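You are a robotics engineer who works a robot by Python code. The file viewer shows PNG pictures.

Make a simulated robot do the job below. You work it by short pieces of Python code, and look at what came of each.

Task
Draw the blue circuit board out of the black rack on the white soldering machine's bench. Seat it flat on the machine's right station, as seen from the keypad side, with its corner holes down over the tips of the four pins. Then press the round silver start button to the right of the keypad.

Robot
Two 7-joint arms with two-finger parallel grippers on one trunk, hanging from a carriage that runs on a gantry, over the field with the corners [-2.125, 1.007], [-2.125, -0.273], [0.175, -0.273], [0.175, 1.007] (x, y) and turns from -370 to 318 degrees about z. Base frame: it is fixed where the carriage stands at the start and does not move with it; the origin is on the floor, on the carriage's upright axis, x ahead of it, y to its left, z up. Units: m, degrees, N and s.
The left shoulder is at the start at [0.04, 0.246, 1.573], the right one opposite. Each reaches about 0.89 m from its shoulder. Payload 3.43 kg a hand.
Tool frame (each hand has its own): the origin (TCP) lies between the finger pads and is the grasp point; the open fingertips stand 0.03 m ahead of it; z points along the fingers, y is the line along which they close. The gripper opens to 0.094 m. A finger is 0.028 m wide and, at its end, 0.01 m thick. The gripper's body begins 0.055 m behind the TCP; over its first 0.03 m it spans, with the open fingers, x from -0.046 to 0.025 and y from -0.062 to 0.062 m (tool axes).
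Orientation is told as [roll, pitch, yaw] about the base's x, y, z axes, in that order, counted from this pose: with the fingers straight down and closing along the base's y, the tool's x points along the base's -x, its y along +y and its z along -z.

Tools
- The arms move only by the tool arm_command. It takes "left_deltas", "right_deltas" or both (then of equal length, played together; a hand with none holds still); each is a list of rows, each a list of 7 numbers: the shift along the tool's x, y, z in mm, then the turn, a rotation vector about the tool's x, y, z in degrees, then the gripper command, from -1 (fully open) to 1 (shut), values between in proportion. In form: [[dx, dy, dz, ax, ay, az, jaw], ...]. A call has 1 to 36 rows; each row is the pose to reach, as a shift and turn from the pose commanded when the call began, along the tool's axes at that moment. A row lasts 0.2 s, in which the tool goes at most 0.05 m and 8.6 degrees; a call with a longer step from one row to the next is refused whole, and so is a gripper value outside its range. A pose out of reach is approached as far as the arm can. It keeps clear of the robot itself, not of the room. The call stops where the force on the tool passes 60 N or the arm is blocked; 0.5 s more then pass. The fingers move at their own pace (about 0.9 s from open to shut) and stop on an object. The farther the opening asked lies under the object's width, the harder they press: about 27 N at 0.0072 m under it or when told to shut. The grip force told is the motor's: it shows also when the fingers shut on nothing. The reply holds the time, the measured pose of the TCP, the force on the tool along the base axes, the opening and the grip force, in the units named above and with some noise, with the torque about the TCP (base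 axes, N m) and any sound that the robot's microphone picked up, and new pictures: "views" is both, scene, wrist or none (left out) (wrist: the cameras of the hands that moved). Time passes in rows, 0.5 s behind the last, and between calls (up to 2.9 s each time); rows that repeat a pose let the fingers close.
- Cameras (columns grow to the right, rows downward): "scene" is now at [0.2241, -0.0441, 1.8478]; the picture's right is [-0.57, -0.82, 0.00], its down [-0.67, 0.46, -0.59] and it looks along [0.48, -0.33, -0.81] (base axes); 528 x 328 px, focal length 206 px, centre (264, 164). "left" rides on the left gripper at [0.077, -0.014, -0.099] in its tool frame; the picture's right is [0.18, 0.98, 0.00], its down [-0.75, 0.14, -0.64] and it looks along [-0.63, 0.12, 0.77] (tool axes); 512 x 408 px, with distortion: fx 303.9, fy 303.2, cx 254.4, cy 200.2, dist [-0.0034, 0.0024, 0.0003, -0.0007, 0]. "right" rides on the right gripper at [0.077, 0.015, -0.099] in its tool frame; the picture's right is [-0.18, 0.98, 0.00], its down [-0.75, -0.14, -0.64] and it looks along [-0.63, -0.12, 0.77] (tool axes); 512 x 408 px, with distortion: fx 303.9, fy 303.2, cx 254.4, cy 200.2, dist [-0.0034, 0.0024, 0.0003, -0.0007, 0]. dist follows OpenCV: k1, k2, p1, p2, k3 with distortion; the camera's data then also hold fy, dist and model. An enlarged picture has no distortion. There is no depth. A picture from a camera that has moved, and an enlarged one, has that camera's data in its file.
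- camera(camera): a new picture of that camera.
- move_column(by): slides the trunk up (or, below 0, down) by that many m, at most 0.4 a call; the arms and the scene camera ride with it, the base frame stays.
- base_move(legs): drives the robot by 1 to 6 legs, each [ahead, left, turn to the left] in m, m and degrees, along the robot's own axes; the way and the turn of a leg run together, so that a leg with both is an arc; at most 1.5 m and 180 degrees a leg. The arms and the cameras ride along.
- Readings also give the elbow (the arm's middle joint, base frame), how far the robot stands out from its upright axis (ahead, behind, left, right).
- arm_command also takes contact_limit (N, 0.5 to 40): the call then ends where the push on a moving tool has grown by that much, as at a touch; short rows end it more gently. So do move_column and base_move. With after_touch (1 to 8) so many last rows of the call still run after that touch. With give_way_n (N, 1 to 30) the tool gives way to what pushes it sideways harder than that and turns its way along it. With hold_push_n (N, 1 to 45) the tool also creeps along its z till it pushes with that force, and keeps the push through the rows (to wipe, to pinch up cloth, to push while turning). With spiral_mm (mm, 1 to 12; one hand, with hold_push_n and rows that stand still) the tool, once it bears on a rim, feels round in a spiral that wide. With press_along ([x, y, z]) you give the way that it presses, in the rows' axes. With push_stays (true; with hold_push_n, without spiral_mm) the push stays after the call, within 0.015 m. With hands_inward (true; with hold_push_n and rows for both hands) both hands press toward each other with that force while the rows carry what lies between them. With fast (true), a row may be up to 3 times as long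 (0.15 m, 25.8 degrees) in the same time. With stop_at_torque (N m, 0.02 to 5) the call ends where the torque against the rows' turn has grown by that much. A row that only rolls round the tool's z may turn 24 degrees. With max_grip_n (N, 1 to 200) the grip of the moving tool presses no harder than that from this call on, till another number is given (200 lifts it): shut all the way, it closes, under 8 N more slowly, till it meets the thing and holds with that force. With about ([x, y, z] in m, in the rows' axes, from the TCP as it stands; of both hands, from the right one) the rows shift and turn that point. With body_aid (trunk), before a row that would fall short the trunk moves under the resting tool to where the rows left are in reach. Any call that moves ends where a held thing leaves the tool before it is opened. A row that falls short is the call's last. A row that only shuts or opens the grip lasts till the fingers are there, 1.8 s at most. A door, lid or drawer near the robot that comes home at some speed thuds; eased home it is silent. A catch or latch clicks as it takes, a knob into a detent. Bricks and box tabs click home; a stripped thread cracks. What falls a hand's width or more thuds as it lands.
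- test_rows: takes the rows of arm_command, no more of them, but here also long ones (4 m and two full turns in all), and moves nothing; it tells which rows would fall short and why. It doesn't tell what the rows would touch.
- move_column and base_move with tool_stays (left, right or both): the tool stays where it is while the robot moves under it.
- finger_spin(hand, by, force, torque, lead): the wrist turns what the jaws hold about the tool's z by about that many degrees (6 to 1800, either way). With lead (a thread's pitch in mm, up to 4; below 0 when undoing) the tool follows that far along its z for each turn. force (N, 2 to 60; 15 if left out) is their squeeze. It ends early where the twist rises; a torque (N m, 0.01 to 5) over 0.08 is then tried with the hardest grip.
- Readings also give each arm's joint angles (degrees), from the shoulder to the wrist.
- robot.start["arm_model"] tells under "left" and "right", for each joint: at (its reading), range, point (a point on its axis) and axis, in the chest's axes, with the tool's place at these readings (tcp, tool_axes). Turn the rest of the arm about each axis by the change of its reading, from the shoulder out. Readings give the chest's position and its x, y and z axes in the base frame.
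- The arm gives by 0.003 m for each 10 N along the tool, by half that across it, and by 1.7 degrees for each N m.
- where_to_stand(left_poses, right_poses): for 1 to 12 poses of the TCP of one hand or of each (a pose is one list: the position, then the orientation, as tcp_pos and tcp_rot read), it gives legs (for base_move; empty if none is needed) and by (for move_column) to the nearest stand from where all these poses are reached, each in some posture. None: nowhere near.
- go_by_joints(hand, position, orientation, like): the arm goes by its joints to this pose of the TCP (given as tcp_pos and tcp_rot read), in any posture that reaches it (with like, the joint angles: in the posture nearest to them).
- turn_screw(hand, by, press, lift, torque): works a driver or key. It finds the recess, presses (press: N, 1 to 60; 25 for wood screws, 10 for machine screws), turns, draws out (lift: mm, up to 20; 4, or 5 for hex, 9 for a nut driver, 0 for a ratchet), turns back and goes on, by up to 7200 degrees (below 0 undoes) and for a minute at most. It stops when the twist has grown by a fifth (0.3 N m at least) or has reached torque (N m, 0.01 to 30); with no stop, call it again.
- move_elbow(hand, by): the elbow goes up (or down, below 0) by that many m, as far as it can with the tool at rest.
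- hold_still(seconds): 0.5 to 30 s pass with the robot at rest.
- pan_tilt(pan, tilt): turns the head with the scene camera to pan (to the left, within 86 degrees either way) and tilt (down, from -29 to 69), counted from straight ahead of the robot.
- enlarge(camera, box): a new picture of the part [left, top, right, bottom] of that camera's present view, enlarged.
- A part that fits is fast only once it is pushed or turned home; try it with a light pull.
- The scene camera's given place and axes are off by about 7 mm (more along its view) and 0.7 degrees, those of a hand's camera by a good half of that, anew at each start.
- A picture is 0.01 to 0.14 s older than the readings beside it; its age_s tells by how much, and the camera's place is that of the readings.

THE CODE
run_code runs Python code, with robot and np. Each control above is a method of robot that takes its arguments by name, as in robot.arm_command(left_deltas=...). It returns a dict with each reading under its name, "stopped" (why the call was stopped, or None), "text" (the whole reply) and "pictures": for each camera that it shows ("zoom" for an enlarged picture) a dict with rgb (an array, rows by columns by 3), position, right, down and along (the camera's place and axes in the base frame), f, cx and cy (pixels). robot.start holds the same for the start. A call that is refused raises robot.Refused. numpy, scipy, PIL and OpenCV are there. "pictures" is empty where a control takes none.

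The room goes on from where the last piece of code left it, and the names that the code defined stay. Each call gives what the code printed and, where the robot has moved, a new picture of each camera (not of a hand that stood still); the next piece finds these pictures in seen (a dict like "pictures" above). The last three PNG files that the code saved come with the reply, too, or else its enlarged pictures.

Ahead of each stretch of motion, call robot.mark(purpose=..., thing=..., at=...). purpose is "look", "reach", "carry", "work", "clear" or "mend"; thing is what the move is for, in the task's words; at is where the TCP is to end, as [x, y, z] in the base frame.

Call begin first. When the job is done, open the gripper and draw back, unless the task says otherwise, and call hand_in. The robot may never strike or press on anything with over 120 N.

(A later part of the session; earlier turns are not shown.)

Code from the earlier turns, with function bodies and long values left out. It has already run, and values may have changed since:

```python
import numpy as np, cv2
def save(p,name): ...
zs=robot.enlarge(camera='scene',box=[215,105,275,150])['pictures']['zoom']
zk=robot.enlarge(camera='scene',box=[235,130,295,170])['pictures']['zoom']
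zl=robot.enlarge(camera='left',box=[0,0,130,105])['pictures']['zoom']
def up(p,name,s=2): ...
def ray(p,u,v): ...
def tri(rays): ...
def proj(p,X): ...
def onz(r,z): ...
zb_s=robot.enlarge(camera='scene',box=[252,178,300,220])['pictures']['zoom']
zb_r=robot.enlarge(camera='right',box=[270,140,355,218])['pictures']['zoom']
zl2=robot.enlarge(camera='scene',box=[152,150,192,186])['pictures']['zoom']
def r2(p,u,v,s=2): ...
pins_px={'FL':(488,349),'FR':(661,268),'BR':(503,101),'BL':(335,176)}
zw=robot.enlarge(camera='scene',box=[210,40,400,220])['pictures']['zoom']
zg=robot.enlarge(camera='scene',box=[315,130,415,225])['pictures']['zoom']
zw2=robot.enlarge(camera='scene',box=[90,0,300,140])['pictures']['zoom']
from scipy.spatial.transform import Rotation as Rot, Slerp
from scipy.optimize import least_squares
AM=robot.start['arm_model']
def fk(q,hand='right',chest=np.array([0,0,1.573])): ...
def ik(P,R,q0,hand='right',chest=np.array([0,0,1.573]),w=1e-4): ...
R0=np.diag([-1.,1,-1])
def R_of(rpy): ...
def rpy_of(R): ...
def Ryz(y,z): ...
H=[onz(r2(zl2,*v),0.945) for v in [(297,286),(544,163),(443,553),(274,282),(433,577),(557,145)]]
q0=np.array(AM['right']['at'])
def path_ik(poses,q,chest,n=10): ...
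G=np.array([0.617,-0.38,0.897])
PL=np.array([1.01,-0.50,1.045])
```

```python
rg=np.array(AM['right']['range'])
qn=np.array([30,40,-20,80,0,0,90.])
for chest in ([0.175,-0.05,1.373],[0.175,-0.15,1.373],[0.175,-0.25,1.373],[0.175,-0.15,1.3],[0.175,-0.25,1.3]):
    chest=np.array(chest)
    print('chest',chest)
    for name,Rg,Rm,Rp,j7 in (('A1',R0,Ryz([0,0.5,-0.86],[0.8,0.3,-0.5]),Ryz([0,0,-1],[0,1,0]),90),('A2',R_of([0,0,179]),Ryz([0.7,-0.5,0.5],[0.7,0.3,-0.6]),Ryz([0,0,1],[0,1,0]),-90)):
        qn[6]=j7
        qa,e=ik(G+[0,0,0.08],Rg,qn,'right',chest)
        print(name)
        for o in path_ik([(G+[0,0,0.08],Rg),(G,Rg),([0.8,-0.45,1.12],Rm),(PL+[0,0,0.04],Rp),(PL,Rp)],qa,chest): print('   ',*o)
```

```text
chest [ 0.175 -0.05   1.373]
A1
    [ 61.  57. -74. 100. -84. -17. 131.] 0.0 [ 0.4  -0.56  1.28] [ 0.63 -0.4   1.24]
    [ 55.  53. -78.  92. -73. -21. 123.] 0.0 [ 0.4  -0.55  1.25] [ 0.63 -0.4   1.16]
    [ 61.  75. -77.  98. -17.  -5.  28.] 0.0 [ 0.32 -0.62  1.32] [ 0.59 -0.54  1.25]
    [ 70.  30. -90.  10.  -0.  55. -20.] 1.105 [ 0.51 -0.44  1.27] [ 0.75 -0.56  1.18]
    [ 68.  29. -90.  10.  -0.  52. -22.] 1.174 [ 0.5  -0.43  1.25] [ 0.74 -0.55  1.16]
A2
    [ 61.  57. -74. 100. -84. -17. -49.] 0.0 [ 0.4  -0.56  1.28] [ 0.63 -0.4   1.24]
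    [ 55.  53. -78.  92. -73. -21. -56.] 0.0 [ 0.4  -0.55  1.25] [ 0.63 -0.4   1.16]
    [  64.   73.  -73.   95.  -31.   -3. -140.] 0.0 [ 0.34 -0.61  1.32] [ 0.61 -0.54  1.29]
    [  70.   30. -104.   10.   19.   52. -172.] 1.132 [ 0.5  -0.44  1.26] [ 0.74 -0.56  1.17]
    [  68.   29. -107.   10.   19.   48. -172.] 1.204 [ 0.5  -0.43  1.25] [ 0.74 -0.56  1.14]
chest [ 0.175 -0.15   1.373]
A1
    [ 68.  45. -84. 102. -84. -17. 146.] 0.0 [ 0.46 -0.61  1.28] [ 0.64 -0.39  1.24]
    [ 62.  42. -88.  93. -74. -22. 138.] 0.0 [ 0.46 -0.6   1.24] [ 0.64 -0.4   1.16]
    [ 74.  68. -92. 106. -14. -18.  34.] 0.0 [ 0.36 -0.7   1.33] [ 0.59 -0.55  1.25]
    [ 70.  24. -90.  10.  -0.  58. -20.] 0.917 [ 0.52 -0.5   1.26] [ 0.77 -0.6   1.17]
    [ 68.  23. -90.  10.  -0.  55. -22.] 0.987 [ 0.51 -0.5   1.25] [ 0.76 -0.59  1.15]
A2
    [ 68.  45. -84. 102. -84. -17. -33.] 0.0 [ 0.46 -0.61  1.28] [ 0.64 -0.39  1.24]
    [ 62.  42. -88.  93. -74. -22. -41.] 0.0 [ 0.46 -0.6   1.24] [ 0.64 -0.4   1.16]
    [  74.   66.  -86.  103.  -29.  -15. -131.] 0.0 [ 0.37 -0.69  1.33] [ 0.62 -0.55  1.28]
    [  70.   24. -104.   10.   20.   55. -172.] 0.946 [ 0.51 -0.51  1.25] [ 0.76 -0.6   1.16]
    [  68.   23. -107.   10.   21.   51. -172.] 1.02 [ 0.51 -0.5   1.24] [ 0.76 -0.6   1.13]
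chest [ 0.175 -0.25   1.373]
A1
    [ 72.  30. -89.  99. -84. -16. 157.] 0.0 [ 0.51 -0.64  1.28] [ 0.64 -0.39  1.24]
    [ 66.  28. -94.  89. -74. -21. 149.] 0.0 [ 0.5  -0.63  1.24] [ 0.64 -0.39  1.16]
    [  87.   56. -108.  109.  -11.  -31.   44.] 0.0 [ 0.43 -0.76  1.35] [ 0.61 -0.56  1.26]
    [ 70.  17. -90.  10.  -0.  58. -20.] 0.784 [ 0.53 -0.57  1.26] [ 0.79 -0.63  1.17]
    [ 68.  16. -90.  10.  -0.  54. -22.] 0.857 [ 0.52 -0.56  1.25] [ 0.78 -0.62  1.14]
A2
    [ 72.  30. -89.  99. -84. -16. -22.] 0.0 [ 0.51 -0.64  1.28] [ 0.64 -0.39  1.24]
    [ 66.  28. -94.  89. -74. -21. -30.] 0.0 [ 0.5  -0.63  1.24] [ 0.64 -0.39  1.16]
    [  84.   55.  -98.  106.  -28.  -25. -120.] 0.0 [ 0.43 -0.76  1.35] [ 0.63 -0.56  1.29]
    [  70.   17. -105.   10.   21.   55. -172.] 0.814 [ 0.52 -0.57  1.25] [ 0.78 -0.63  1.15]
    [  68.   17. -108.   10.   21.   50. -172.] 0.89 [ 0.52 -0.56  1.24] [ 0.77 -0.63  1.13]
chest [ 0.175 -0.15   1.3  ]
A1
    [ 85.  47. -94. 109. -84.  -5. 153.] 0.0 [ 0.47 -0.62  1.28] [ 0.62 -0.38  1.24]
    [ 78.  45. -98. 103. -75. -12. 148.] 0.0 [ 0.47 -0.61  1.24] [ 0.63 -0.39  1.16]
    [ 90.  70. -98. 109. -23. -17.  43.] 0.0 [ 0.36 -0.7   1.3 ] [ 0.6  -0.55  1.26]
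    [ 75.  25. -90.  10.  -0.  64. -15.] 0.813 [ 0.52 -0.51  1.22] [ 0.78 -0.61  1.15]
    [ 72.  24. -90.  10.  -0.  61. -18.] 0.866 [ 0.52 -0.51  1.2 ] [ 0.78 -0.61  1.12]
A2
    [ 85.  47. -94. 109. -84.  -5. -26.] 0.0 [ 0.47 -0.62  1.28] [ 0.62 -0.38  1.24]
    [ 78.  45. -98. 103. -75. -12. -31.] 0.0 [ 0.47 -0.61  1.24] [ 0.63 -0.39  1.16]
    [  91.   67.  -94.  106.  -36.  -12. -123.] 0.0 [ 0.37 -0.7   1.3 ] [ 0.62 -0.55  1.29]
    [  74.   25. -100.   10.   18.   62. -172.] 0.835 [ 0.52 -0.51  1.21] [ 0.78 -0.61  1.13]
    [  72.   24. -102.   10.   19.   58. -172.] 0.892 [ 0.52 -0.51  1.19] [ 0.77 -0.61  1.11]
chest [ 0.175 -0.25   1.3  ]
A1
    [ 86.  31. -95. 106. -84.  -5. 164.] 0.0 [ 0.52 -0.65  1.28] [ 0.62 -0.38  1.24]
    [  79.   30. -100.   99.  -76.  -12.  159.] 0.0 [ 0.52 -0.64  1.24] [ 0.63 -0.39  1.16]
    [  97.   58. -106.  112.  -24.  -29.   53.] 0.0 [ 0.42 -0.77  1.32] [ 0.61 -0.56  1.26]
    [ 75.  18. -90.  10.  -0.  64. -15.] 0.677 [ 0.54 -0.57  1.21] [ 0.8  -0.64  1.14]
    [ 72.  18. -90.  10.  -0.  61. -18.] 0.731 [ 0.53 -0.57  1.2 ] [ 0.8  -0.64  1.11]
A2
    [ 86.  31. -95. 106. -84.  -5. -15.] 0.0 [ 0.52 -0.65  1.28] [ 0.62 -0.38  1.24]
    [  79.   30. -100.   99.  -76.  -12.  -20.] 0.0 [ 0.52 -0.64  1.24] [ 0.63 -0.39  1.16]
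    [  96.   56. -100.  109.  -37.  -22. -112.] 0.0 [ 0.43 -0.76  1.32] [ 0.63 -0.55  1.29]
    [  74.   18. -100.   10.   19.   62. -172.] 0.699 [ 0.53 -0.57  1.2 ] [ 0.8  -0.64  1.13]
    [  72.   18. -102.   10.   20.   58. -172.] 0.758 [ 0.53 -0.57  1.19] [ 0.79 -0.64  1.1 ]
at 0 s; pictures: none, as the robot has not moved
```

```python
def on_vertical(r,xy):
    o,d=r; t=((np.array(xy)-o[:2])@d[:2])/(d[:2]@d[:2]); return o+d*t
tip=onz(r2(zs,488,349),1.06)
for nm,px in (('shoulder',(492,391)),('base',(500,478))): print(nm,on_vertical(r2(zs,*px),tip[:2]))
def Rgrasp(phi):
    a=np.radians(phi);return Ryz([0,-1,0],[np.cos(a),0,-np.sin(a)])
RX=lambda a:Rot.from_euler('x',a,degrees=True).as_matrix()
Gb=np.array([0.544,-0.38,0.865]);Pb=np.array([0.937,-0.437,1.045])
for chest in ([0.175,-0.10,1.35],[0.175,-0.10,1.30],[0.175,-0.14,1.35]):
    chest=np.array(chest);print(chest)
    Rg=Rgrasp(8);Rp=RX(-90)@Rg
    qa,e=ik(Gb-[0.06,0,-0.01],Rg,np.array([-20,20,-20,100,0,0,-50.]),'right',chest)
    for o in path_ik([(Gb-[0.06,0,-0.01],Rg),(Gb,Rg),(Gb+[0,0,0.06],Rg),([0.75,-0.44,1.09],Rp),(Pb+[0,0,0.04],Rp),(Pb,Rp),(Pb-[0.06,0,0],Rp),([0.86,-0.60,0.96],Rgrasp(55))],qa,chest): print('   ',*o)
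# record sharp start views for the later adjustment
S0={}
for nm,box in dict(pins=[228,110,261,142],button=[262,136,295,156],rack=[252,178,300,220]).items():
    S0[nm]=robot.enlarge(camera='scene',box=box)['pictures']['zoom']
zf=robot.enlarge(camera='right',box=[30,130,230,330])['pictures']['zoom']
up(S0['pins'],'a.png');up(S0['button'],'b.png');up(zf,'c.png')
```

```text
shoulder [ 0.9528 -0.4027  1.0383]
base [ 0.9532 -0.4019  0.9911]
[ 0.175 -0.1    1.35 ]
    [ -39.   33.  -29.  107.   43.   14. -156.] 0.0 [ 0.05 -0.52  1.1 ] [ 0.22 -0.37  0.93]
    [ -30.   31.  -29.  102.   38.   10. -155.] 0.0 [ 0.09 -0.51  1.08] [ 0.28 -0.37  0.91]
    [ -34.   35.  -27.  115.   39.    2. -158.] 0.0 [ 0.08 -0.53  1.1 ] [ 0.28 -0.38  0.97]
    [ 102.   57. -147.  116.   35.  -62. -172.] 0.306 [ 0.41 -0.62  1.36] [ 0.53 -0.46  1.16]
    [  86.   35. -138.   70.   35.  -48. -161.] 0.266 [ 0.5  -0.52  1.31] [ 0.69 -0.46  1.1 ]
    [  81.   32. -139.   63.   37.  -48. -159.] 0.0 [ 0.51 -0.51  1.28] [ 0.69 -0.46  1.07]
    [  85.   36. -147.   77.   50.  -55. -168.] 0.0 [ 0.5  -0.53  1.3 ] [ 0.64 -0.47  1.06]
    [ 72.  51. -93.  55. -35.  -2. -86.] 0.0 [ 0.44 -0.59  1.28] [ 0.71 -0.6   1.18]
[ 0.175 -0.1    1.3  ]
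    [ -45.   33.  -24.  118.   39.   10. -161.] 0.0 [ 0.03 -0.52  1.08] [ 0.22 -0.38  0.92]
    [ -35.   32.  -23.  113.   35.    5. -159.] 0.0 [ 0.07 -0.51  1.04] [ 0.28 -0.38  0.91]
    [ -39.   35.  -21.  124.   36.   -3. -162.] 0.0 [ 0.06 -0.53  1.06] [ 0.28 -0.38  0.96]
    [ 110.   61. -147.  121.   28.  -63. -172.] 0.268 [ 0.39 -0.63  1.34] [ 0.53 -0.46  1.15]
    [  94.   38. -139.   77.   31.  -49. -161.] 0.233 [ 0.49 -0.54  1.29] [ 0.69 -0.46  1.1 ]
    [  88.   35. -140.   72.   34.  -49. -160.] 0.0 [ 0.5  -0.53  1.27] [ 0.69 -0.46  1.07]
    [  92.   40. -147.   85.   47.  -55. -170.] 0.0 [ 0.49 -0.55  1.28] [ 0.64 -0.47  1.06]
    [ 79.  55. -95.  61. -40.  -3. -84.] 0.0 [ 0.43 -0.6   1.25] [ 0.71 -0.6   1.18]
[ 0.175 -0.14   1.35 ]
    [ -37.   29.  -33.  107.   44.   13. -161.] 0.0 [ 0.05 -0.53  1.09] [ 0.22 -0.37  0.93]
    [ -29.   27.  -32.  102.   40.    9. -160.] 0.0 [ 0.09 -0.52  1.06] [ 0.28 -0.38  0.91]
    [ -32.   31.  -31.  115.   40.    2. -164.] 0.0 [ 0.08 -0.54  1.08] [ 0.28 -0.38  0.96]
    [ 101.   50. -147.  116.   37.  -70. -172.] 0.295 [ 0.45 -0.63  1.37] [ 0.54 -0.47  1.16]
    [  86.   32. -137.   71.   34.  -52. -162.] 0.254 [ 0.51 -0.55  1.31] [ 0.69 -0.46  1.1 ]
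    [  81.   29. -138.   64.   36.  -52. -160.] 0.0 [ 0.51 -0.53  1.28] [ 0.69 -0.46  1.07]
    [  85.   32. -147.   78.   50.  -60. -169.] 0.0 [ 0.51 -0.55  1.3 ] [ 0.64 -0.47  1.06]
    [ 68.  51. -84.  61. -38. -10. -87.] 0.0 [ 0.44 -0.63  1.26] [ 0.71 -0.61  1.18]
at 0 s; pictures: a.png, b.png, c.png
```

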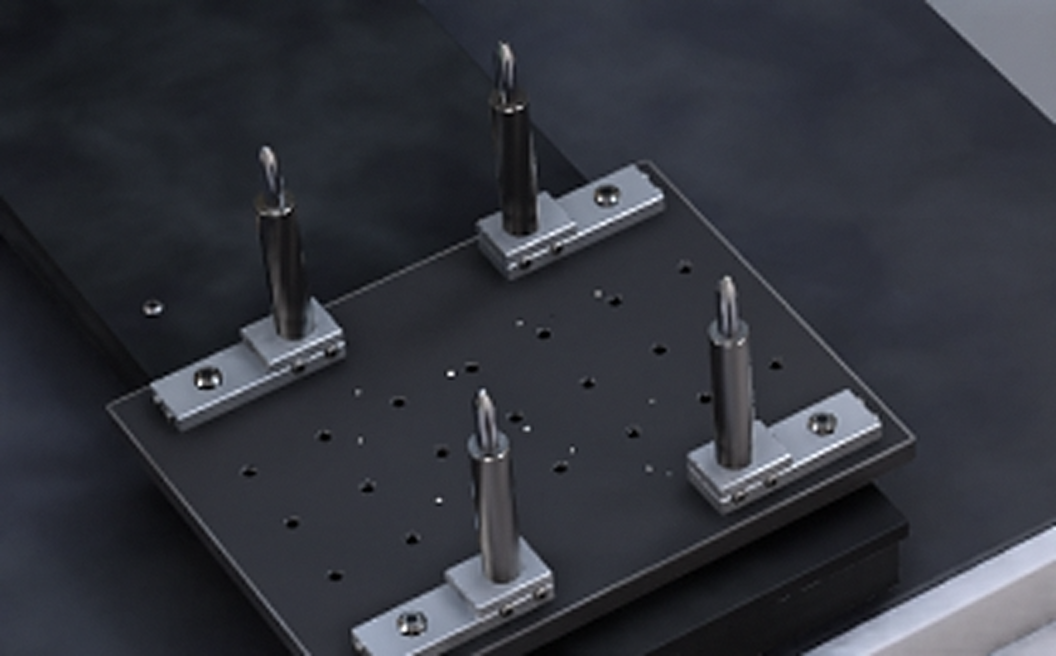

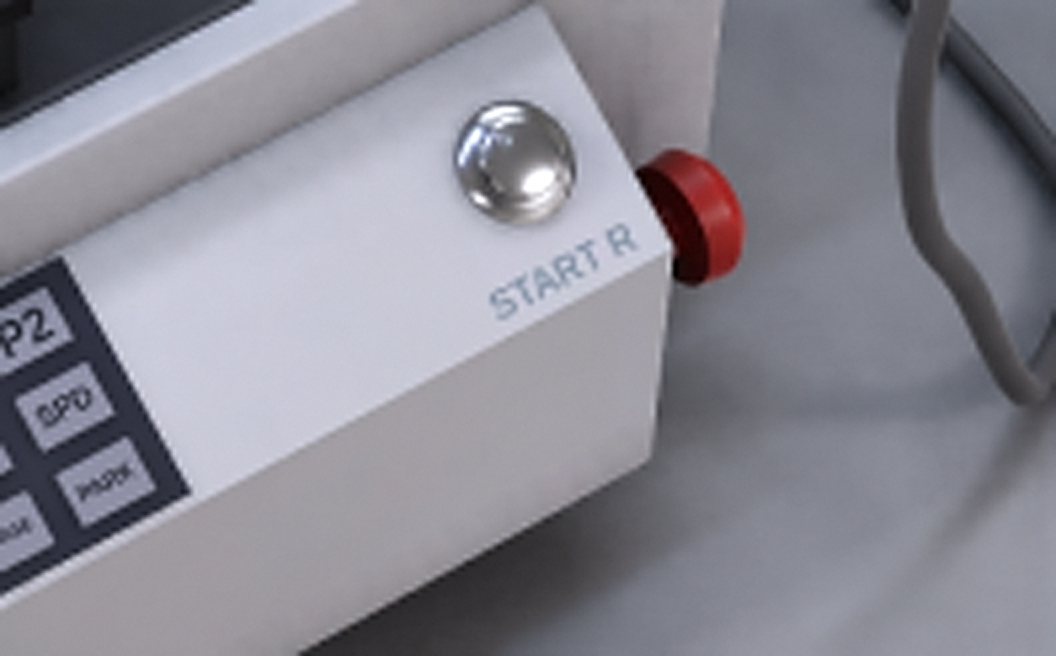

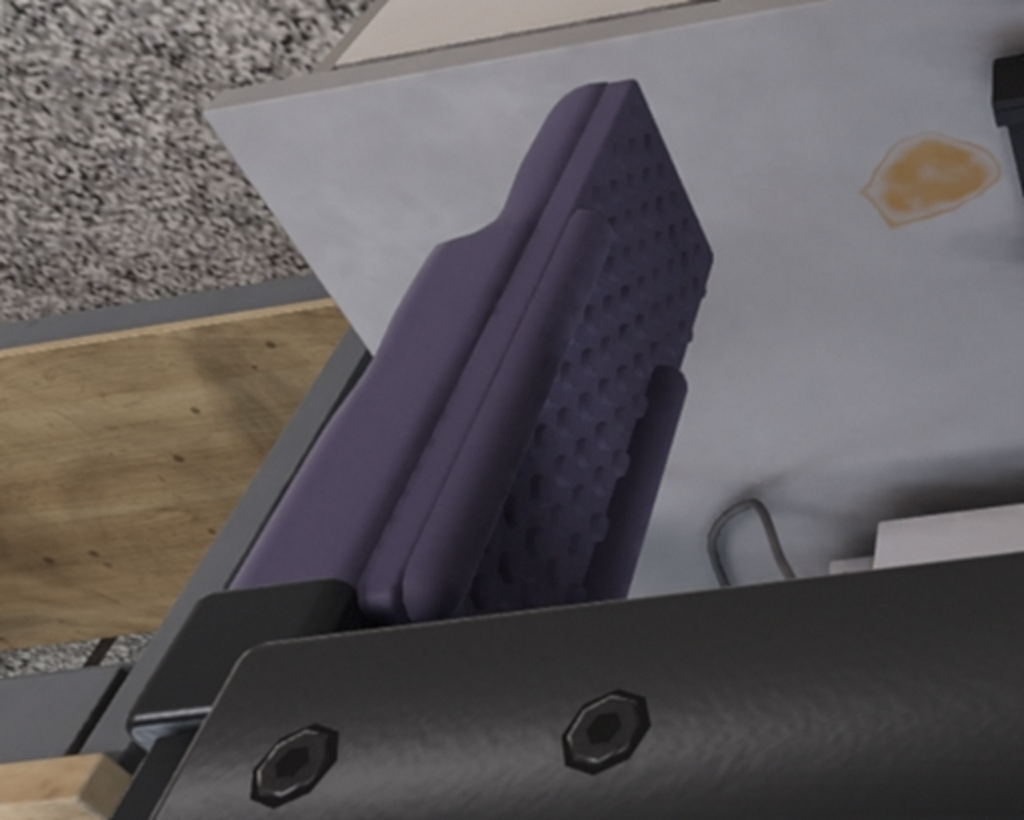

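```python
def Rgrasp(phi):
    a=np.radians(phi);return Ryz([0,1,0],[np.cos(a),0,-np.sin(a)])
def onplane(r,p0,n):
    o,d=r;n=np.array(n,float);return o+d*((np.array(p0)-o)@n)/(d@n)
tc=np.array([0.3183,-0.4399,1.2619])
for px in [(634,80),(713,255),(585,210),(685,375)]:
    print(R0.T@(onplane(r2(zf,*px),tc+[0,-0.047,0],[0,1,0])-tc))
for chest in ([0.175,-0.10,1.40],[0.175,-0.10,1.35],[0.175,-0.10,1.30],[0.175,-0.14,1.35]):
    chest=np.array(chest);print(chest)
    Rg=Rgrasp(10);Rp=RX(-90)@Rg
    qa,e=ik(Gb-[0.06,0,-0.01],Rg,np.array([-20,30,-20,100,0,0,30.]),'right',chest)
    for o in path_ik([(Gb-[0.06,0,-0.01],Rg),(Gb,Rg),(Gb+[0,0,0.06],Rg),([0.75,-0.44,1.09],Rp),(Pb+[0,0,0.04],Rp),(Pb,Rp),(Pb-[0.06,0,0],Rp),([0.86,-0.60,0.96],Rgrasp(55))],qa,chest): print('   ',*o)
pose=lambda P,R:[float(v) for v in list(P)+list(rpy_of(R))]
r=robot.where_to_stand(right_poses=[pose(Gb-[0.06,0,-0.01],Rg),pose(Gb,Rg),pose(Pb,Rp),pose(Pb+[0.02,0,0.04],Rp),pose([0.87,-0.61,0.93],Rgrasp(55))])
print(r['text'])
zh=robot.enlarge(camera='scene',box=[0,120,260,328])['pictures']['zoom']
up(zh,'a.png')
```

```text
[ 0.0093 -0.047   0.0359]
[-0.0192 -0.047   0.0363]
[ 0.0077 -0.047   0.0108]
[-0.0211 -0.047   0.0143]
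[ 0.175 -0.1    1.4  ]
    [-40.  19. -16.  99.  25.  21.  18.] 0.0 [ 0.03 -0.45  1.13] [ 0.23 -0.37  0.95]
    [-31.  18. -16.  93.  22.  17.  18.] 0.0 [ 0.07 -0.44  1.11] [ 0.29 -0.37  0.93]
    [-36.  21. -15. 107.  23.   9.  16.] 0.0 [ 0.05 -0.46  1.12] [ 0.28 -0.38  0.98]
    [ -3.  32. -23. 105.  34. -15. -66.] 0.0 [ 0.23 -0.52  1.11] [ 0.49 -0.4   1.07]
    [ 29.  19. -26.  64.  23.  -6. -62.] 0.0 [ 0.4  -0.44  1.13] [ 0.67 -0.39  1.08]
    [ 30.  16. -26.  55.  24.   0. -61.] 0.0 [ 0.4  -0.43  1.13] [ 0.67 -0.39  1.05]
    [ 18.  21. -26.  72.  27.  -5. -62.] 0.0 [ 0.34 -0.46  1.11] [ 0.61 -0.39  1.04]
    [ 37.  12.  33.  50. -16. -58. -20.] 0.0 [ 0.44 -0.43  1.16] [ 0.68 -0.58  1.11]
[ 0.175 -0.1    1.35 ]
    [-45.  21. -14. 110.  25.  15.  16.] 0.0 [ 0.01 -0.46  1.1 ] [ 0.23 -0.37  0.94]
    [-36.  20. -15. 105.  22.  10.  16.] 0.0 [ 0.05 -0.46  1.07] [ 0.28 -0.38  0.92]
    [-40.  23. -13. 117.  23.   3.  15.] 0.0 [ 0.04 -0.47  1.09] [ 0.28 -0.38  0.98]
    [ -3.  34. -20. 112.  32. -22. -68.] 0.0 [ 0.23 -0.52  1.06] [ 0.49 -0.41  1.06]
    [ 29.  21. -24.  72.  21. -14. -64.] 0.0 [ 0.39 -0.45  1.08] [ 0.67 -0.4   1.07]
    [ 29.  19. -25.  66.  22.  -8. -64.] 0.0 [ 0.4  -0.44  1.08] [ 0.67 -0.4   1.04]
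    [ 18.  24. -24.  81.  25. -12. -65.] 0.0 [ 0.34 -0.47  1.06] [ 0.61 -0.4   1.03]
    [ 39.   8.  36.  59. -12. -67. -25.] 0.0 [ 0.44 -0.41  1.11] [ 0.68 -0.57  1.1 ]
[ 0.175 -0.1    1.3  ]
    [-50.  23. -12. 120.  24.   9.  14.] 0.0 [-0.01 -0.47  1.07] [ 0.22 -0.38  0.93]
    [-39.  22. -13. 115.  22.   4.  15.] 0.0 [ 0.04 -0.47  1.04] [ 0.28 -0.38  0.92]
    [-43.  24. -11. 126.  22.  -4.  14.] 0.0 [ 0.03 -0.48  1.05] [ 0.28 -0.38  0.97]
    [ -1.  34. -16. 118.  29. -30. -69.] 0.0 [ 0.24 -0.53  1.01] [ 0.49 -0.41  1.05]
    [ 30.  22. -22.  78.  18. -20. -66.] 0.0 [ 0.4  -0.46  1.04] [ 0.68 -0.4   1.06]
    [ 29.  21. -23.  73.  20. -15. -65.] 0.0 [ 0.39 -0.45  1.03] [ 0.67 -0.4   1.03]
    [ 19.  25. -22.  88.  23. -19. -66.] 0.0 [ 0.34 -0.48  1.01] [ 0.62 -0.4   1.02]
    [ 41.   6.  36.  66.  -5. -74. -32.] 0.0 [ 0.45 -0.4   1.06] [ 0.69 -0.56  1.1 ]
[ 0.175 -0.14   1.35 ]
    [-44.  18. -19. 110.  27.  14.  11.] 0.0 [ 0.01 -0.48  1.09] [ 0.23 -0.38  0.94]
    [-34.  17. -19. 105.  24.  10.  12.] 0.0 [ 0.05 -0.48  1.06] [ 0.28 -0.38  0.92]
    [-38.  19. -18. 117.  25.   2.   9.] 0.0 [ 0.04 -0.49  1.08] [ 0.28 -0.38  0.97]
    [ -1.  28. -23. 113.  35. -23. -75.] 0.0 [ 0.24 -0.53  1.04] [ 0.49 -0.4   1.06]
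    [ 29.  16. -24.  72.  23. -14. -69.] 0.0 [ 0.4  -0.47  1.08] [ 0.67 -0.4   1.07]
    [ 29.  15. -25.  66.  24.  -8. -68.] 0.0 [ 0.4  -0.46  1.07] [ 0.67 -0.39  1.03]
    [ 18.  19. -25.  82.  28. -13. -69.] 0.0 [ 0.34 -0.48  1.05] [ 0.61 -0.4   1.03]
    [ 37.   2.  34.  65.  -2. -68. -33.] 0.0 [ 0.44 -0.42  1.1 ] [ 0.68 -0.56  1.1 ]
legs: [[0.1748, -0.15, 0.0], [0.0, 0.0, 15.0]]
by: -0.3
at 0 s; pictures: scene, a.png
```

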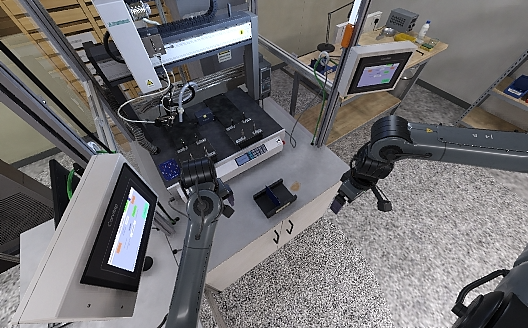

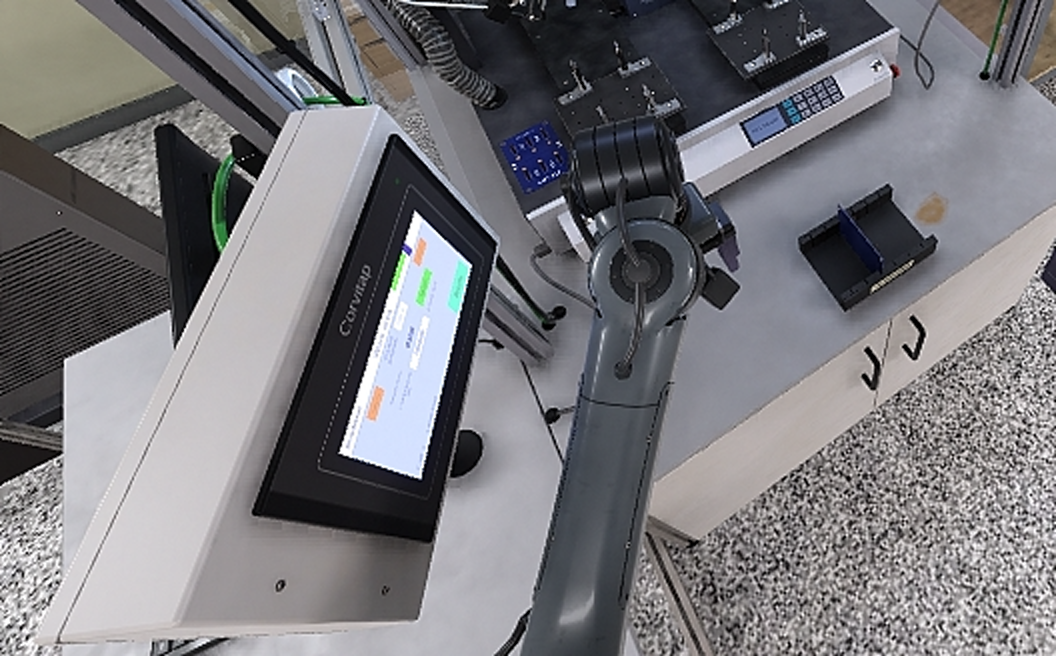

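```python
F1=robot.enlarge(camera='right',box=[120,135,205,203])['pictures']['zoom']
F2=robot.enlarge(camera='right',box=[335,103,420,171])['pictures']['zoom']
R0lab=robot.enlarge(camera='right',box=[244,124,350,214])['pictures']['zoom']
up(F1,'a.png');up(F2,'b.png');up(R0lab,'c.png')
for i in range(3):
    c=robot.camera(camera='right');print(c.keys(),c['pictures']['right']['position'],c['pictures']['right']['along'])
```

```text
dict_keys(['stopped', 'text', 'taken', 'pictures']) [ 0.2404 -0.4254  1.3607] [ 0.6297 -0.1179 -0.7679]
dict_keys(['stopped', 'text', 'taken', 'pictures']) [ 0.2404 -0.4254  1.3607] [ 0.6297 -0.1179 -0.7679]
dict_keys(['stopped', 'text', 'taken', 'pictures']) [ 0.2404 -0.4254  1.3607] [ 0.6297 -0.1179 -0.7679]
at 0 s; pictures: a.png, b.png, c.png
```

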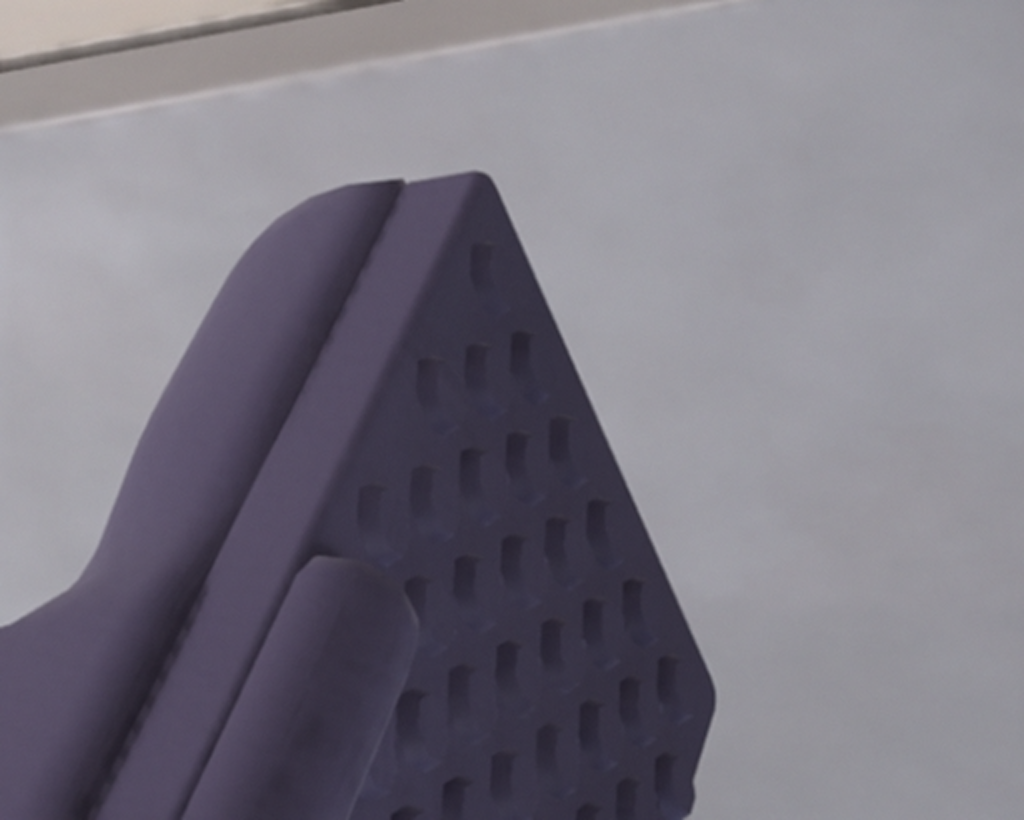

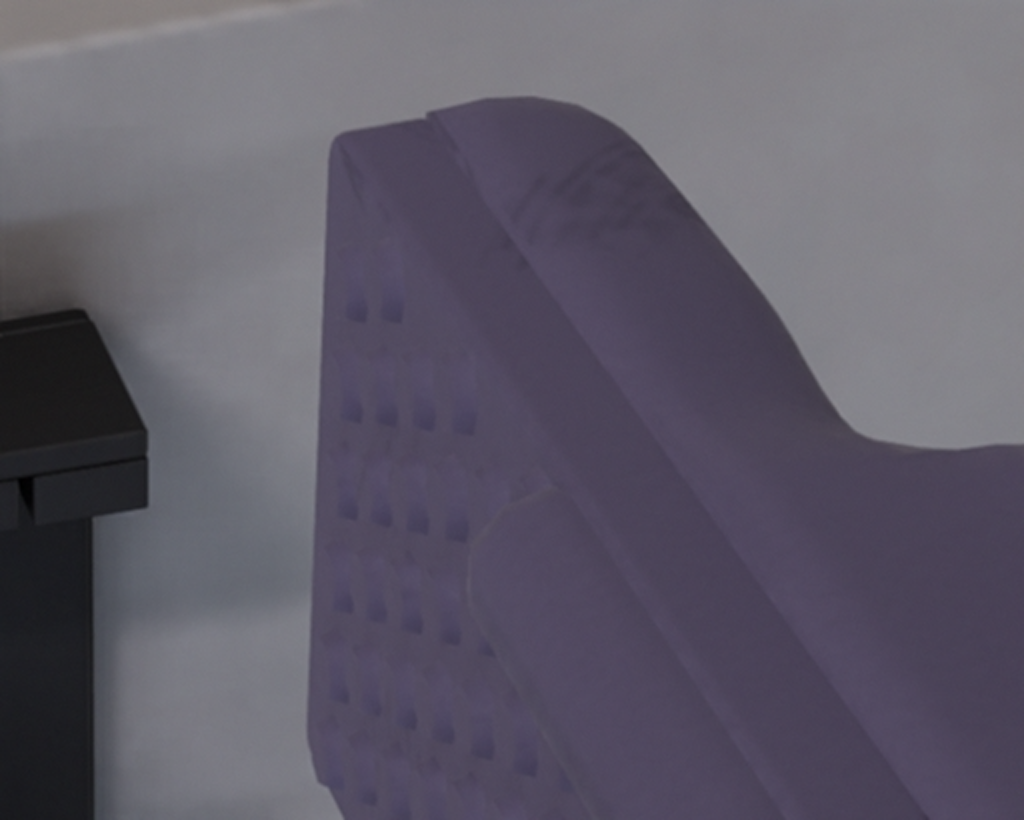

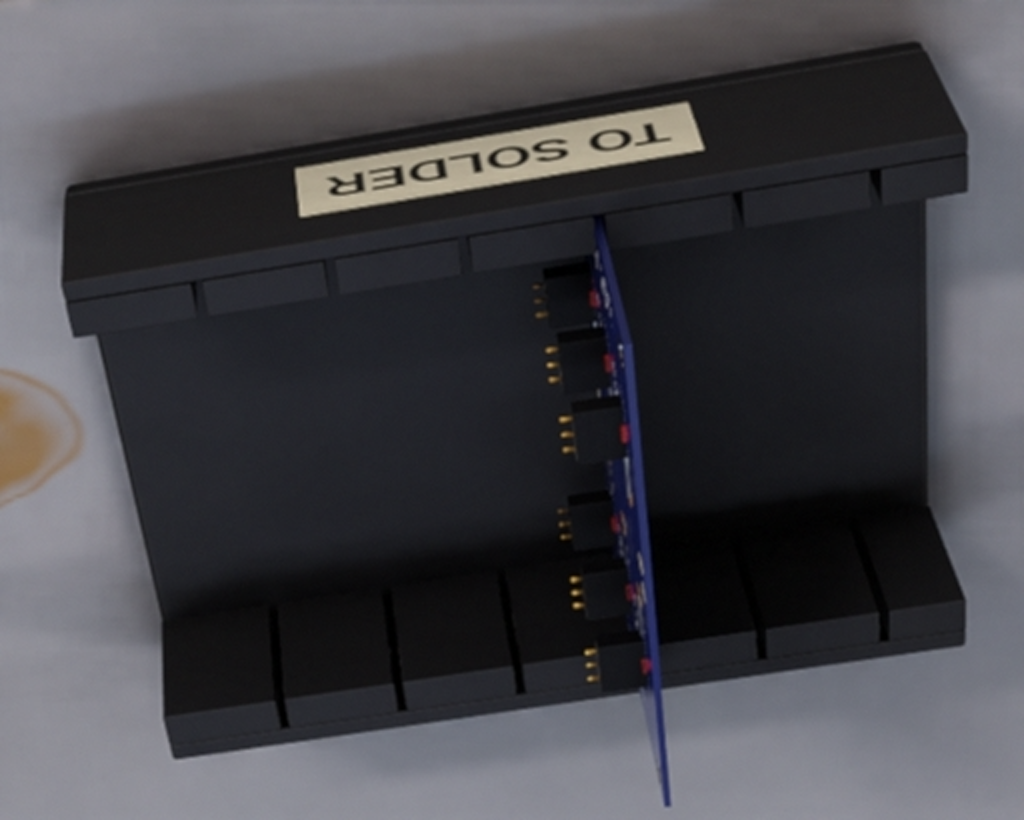

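```python
robot.mark(purpose='reach',thing='blue circuit board',at=[0.544,-0.38,0.865])
r1=robot.move_column(by=-0.20)
print(r1['text'])
S1={}
if not r1['stopped']:
    c=robot.camera(camera='scene')['pictures']['scene']
    def zoom_at(cam,full,X,w,h):
        u,v=proj(full,X);H,W=full['rgb'].shape[:2]
        l=int(np.clip(round(u-w/2),0,W-w));t=int(np.clip(round(v-h/2),0,H-h))
        return robot.enlarge(camera=cam,box=[l,t,l+w,t+h])['pictures']['zoom']
    S1['pins']=zoom_at('scene',c,[1.01,-0.441,1.03],72,45)
    S1['rack']=zoom_at('scene',c,[0.61,-0.38,0.84],88,55)
    cr=robot.camera(camera='right')['pictures']['right']
    S1['right']=zoom_at('right',cr,[0.61,-0.395,0.85],190,152)
    r2_=robot.base_move(legs=[[0.17,-0.12,0]])
    print(r2_['text'])
    up(S1['pins'],'a.png');up(S1['rack'],'b.png');up(S1['right'],'c.png')
```

```text
time_s: 3.0
left_tcp_pos: [0.5277, -0.0791, 1.0612]
left_tcp_rot: [0.0, 0.0, 0.0]
left_force: [0.5, 0.4, 0.0]
left_torque: [-0.01, 0.01, 0.0]
left_finger_gap: 0.0937
left_grip_force: 0.0
left_joint angles: [38.2, -18.1, -35.8, 72.1, 23.2, -114.6, 17.4]
left_elbow: [0.2573, 0.1241, 1.1384]
right_tcp_pos: [0.319, -0.4397, 1.0613]
right_tcp_rot: [0.0, 0.1, 0.0]
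right_force: [0.0, -0.5, 0.2]
right_torque: [0.01, -0.01, -0.01]
right_finger_gap: 0.094
right_grip_force: 0.1
right_joint angles: [-18.7, 96.8, 5.6, 125.3, -75.5, -2.3, 126.5]
right_elbow: [0.082, -0.5785, 1.402]
trunk travel left (down, up): [-0.526, 0.255]
robot x, y, heading: [-0.0012, -0.0018, 0.1]
stands out: [0.577, 0.094, 0.318, 0.657]
chest position: [0.0004, -0.0, 1.3718]
chest axes: [[1.0, 0.0, 0.0], [0.0, 1.0, 0.0], [0.0, 0.0, 1.0]]
head pan, tilt: [-34.5, 54.1]
time_s: 4.9
left_tcp_pos: [0.6967, -0.1958, 1.0609]
left_tcp_rot: [0.0, -0.1, 0.2]
left_force: [0.4, 0.5, -0.1]
left_torque: [0.03, -0.01, 0.0]
left_finger_gap: 0.0937
left_grip_force: 0.1
left_joint angles: [38.2, -18.1, -35.8, 72.0, 23.2, -114.5, 17.3]
left_elbow: [0.423, 0.0085, 1.1358]
right_tcp_pos: [0.4885, -0.559, 1.0619]
right_tcp_rot: [0.0, 0.0, 0.2]
right_force: [0.0, -0.1, 0.0]
right_torque: [0.02, 0.01, 0.01]
right_finger_gap: 0.094
right_grip_force: 0.0
right_joint angles: [-18.4, 96.5, 5.4, 125.3, -75.7, -2.5, 126.4]
right_elbow: [0.252, -0.6993, 1.4007]
trunk travel left (down, up): [-0.524, 0.257]
robot x, y, heading: [0.1654, -0.1198, 0.0]
stands out: [0.578, 0.094, 0.318, 0.657]
chest position: [0.1681, -0.1189, 1.3711]
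chest axes: [[1.0, 0.0034, 0.0002], [-0.0034, 1.0, -0.0002], [-0.0002, 0.0002, 1.0]]
head pan, tilt: [-34.5, 54.1]
at 5 s; pictures: scene, right, left, a.png, b.png, c.png
```

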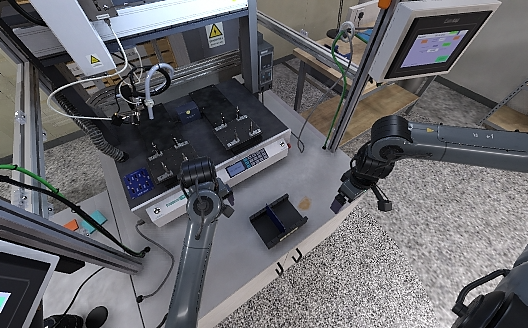

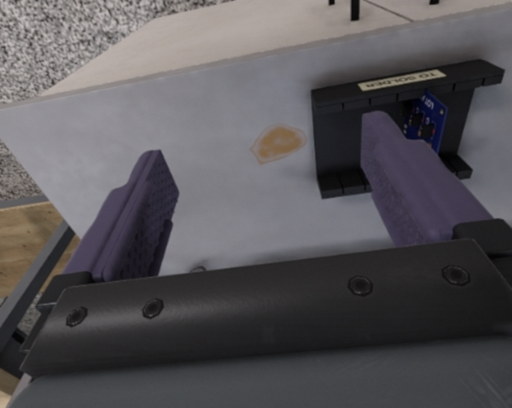

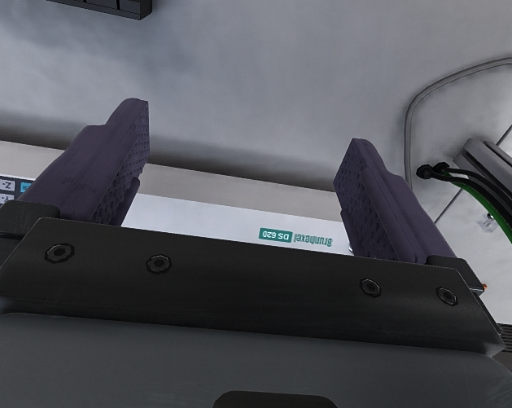

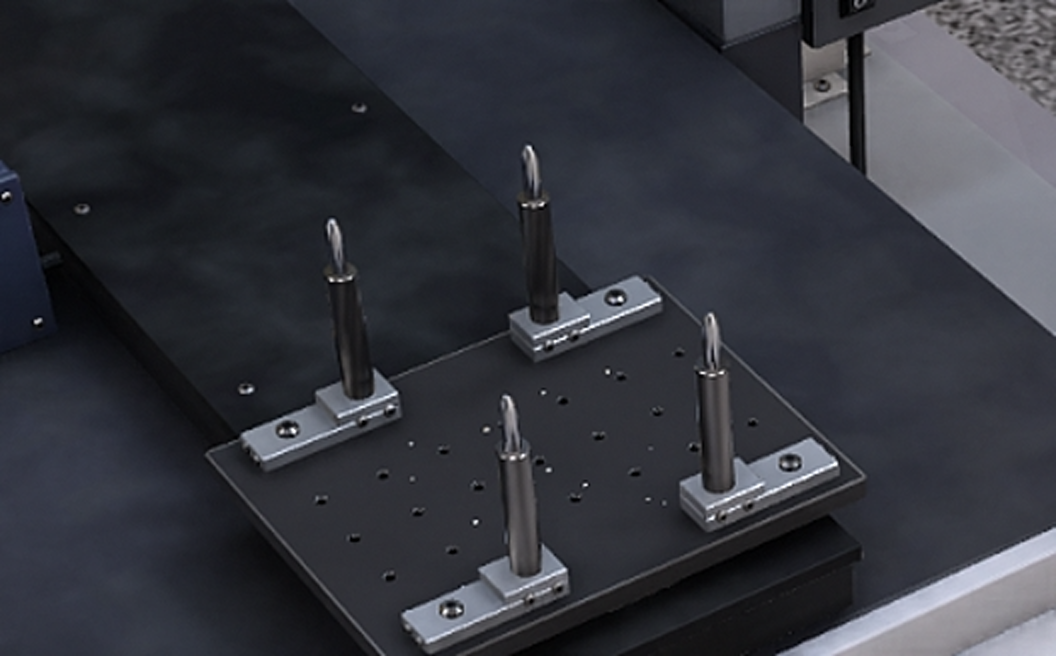

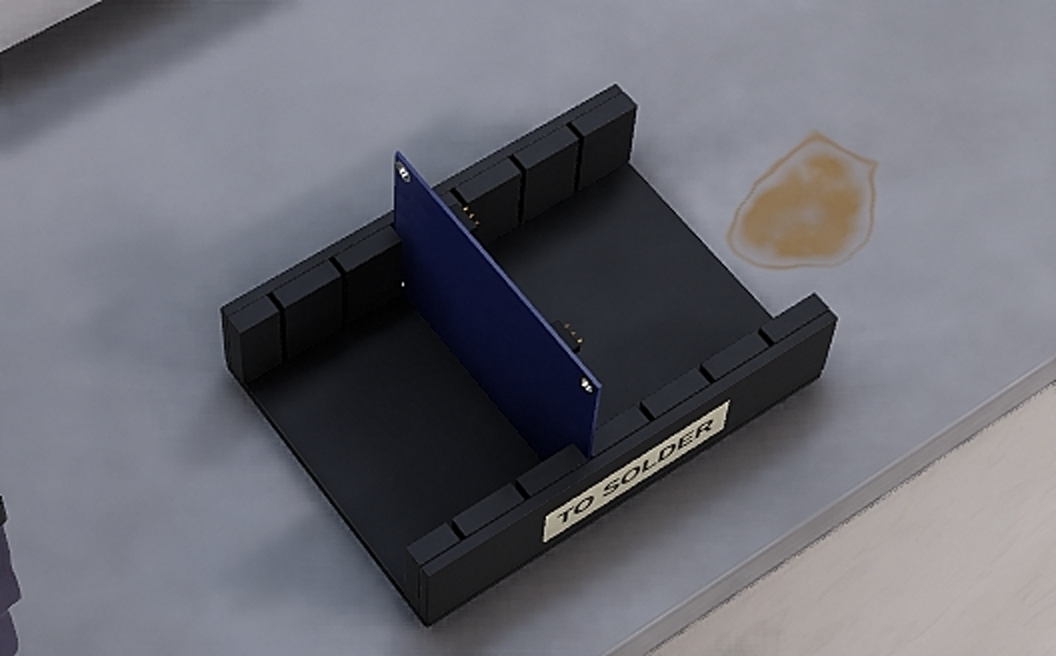

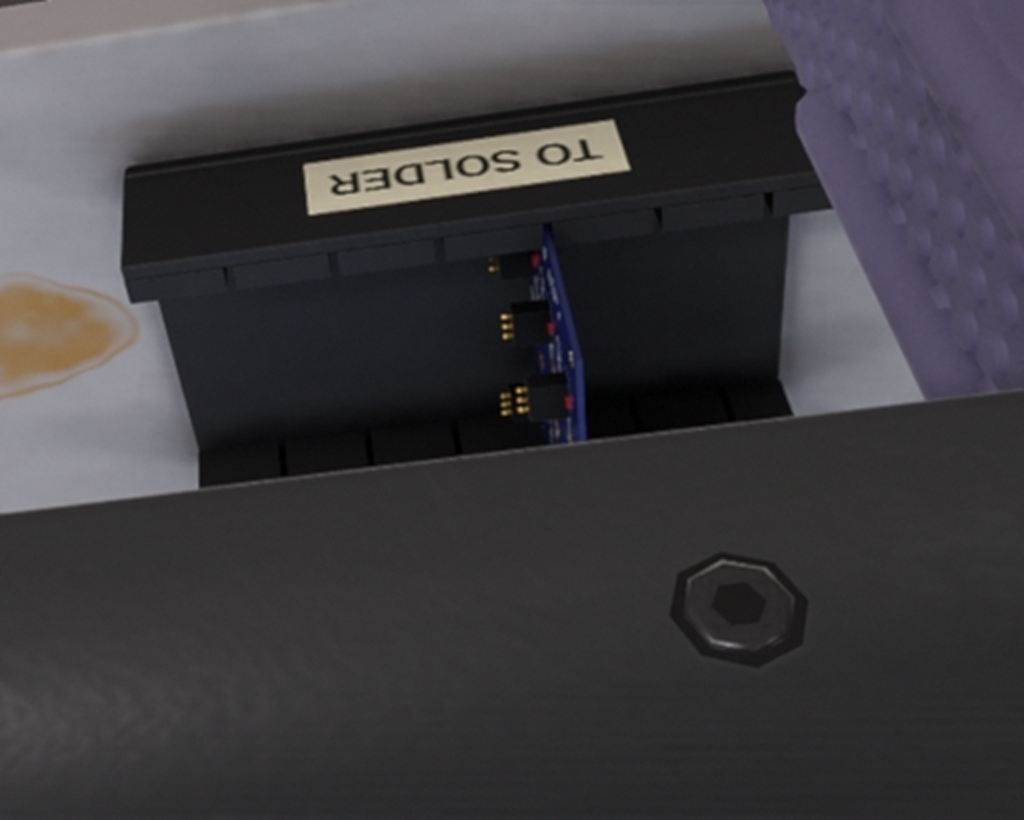

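```python
S2={}
sc=seen['scene'];cr2=seen['right']
S2['pins']=zoom_at('scene',sc,[1.01,-0.441,1.02],80,50)
S2['rack']=zoom_at('scene',sc,[0.61,-0.38,0.84],100,62)
S2['right']=robot.enlarge(camera='right',box=[305,50,510,214])['pictures']['zoom']
up(S2['pins'],'a.png');up(S2['rack'],'b.png');up(S2['right'],'c.png')
for p in (S0['pins'],S1['pins'],S2['pins'],R0lab,S1['right'],S2['right']): print(p['position'],p['right'],p['down'],p['along'],p['f'],p['cx'],p['cy'])
```

```text
[ 0.2241 -0.0441  1.8478] [-0.5668 -0.8239  0.    ] [-0.6673  0.4591 -0.5864] [ 0.4831 -0.3324 -0.81  ] 2111.5 463.9 553.5
[ 0.2241 -0.0441  1.6466] [-0.5668 -0.8239  0.    ] [-0.6673  0.4591 -0.5864] [ 0.4831 -0.3324 -0.81  ] 1501.5 438.9 677.9
[ 0.3925 -0.1625  1.6466] [-0.564  -0.8258  0.    ] [-0.6688  0.4568 -0.5866] [ 0.4844 -0.3309 -0.8099] 1351.4 441.1 426.4
[ 0.2404 -0.4254  1.3607] [0.1849 0.9827 0.0008] [ 0.7545 -0.1425  0.6406] [ 0.6297 -0.1179 -0.7679] 1378.2 62.4 346.9
[ 0.2403 -0.4245  1.1608] [ 0.1845  0.9828 -0.0012] [ 0.7538 -0.1407  0.6418] [ 0.6305 -0.1194 -0.7669] 816.1 84.7 73.2
[ 0.4096 -0.5438  1.1609] [ 0.1809  0.9835 -0.0002] [ 0.7543 -0.1386  0.6417] [ 0.6311 -0.1163 -0.7669] 755.0 -125.5 375.2
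at 5 s; pictures: a.png, b.png, c.png
```

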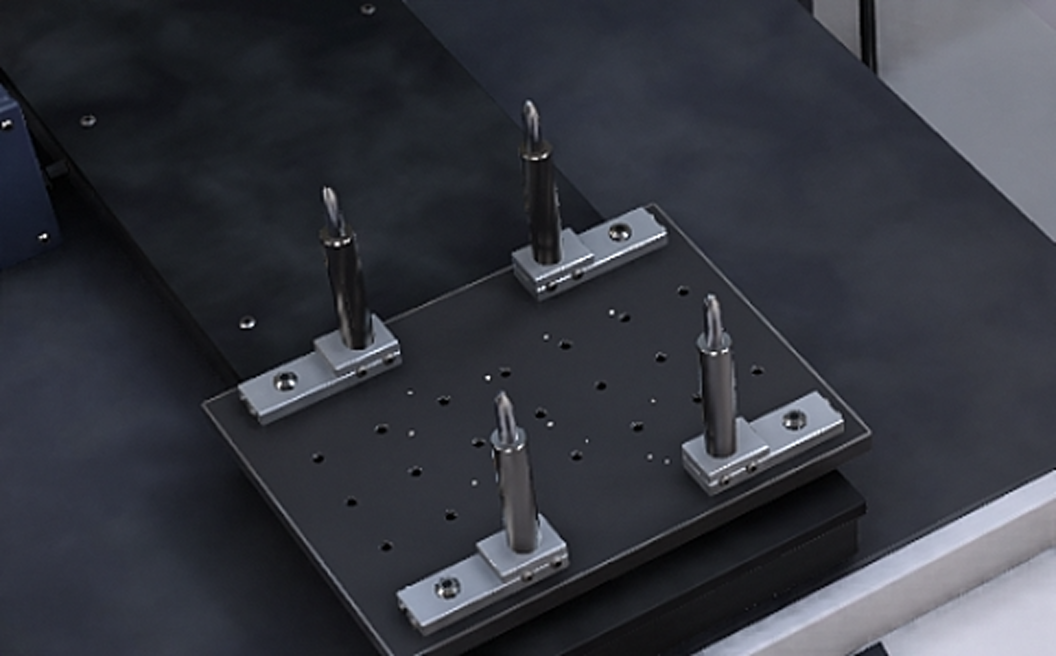

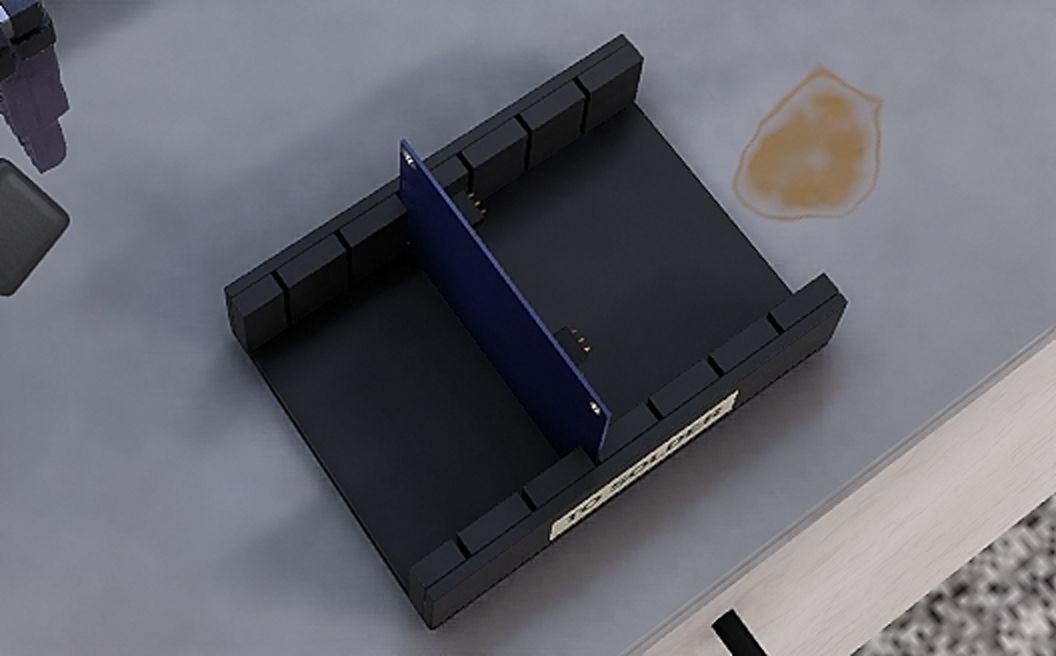

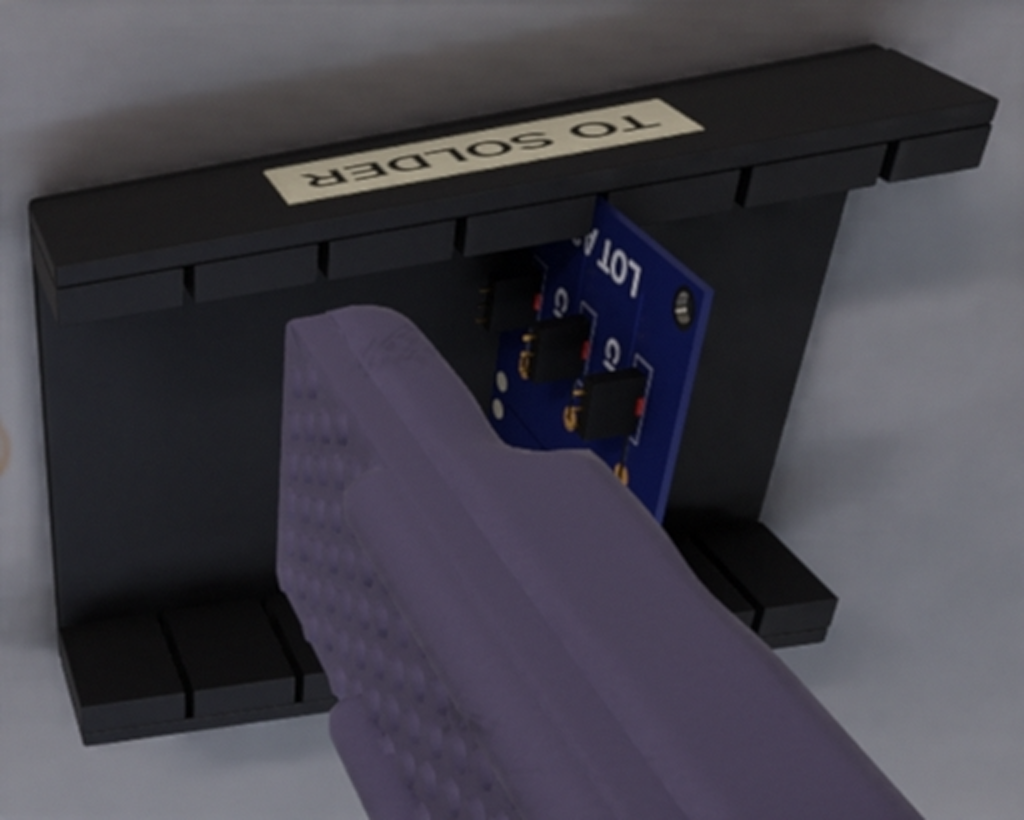

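```python
S2['button']=robot.enlarge(camera='scene',box=[245,125,309,165])['pictures']['zoom']
S2['finger']=robot.enlarge(camera='scene',box=[315,182,371,217])['pictures']['zoom']
S2['rboard']=robot.enlarge(camera='right',box=[380,85,465,153])['pictures']['zoom']
up(S2['button'],'a.png');up(S2['finger'],'b.png');up(S2['rboard'],'c.png')
```

```text
at 5 s; pictures: a.png, b.png, c.png
```

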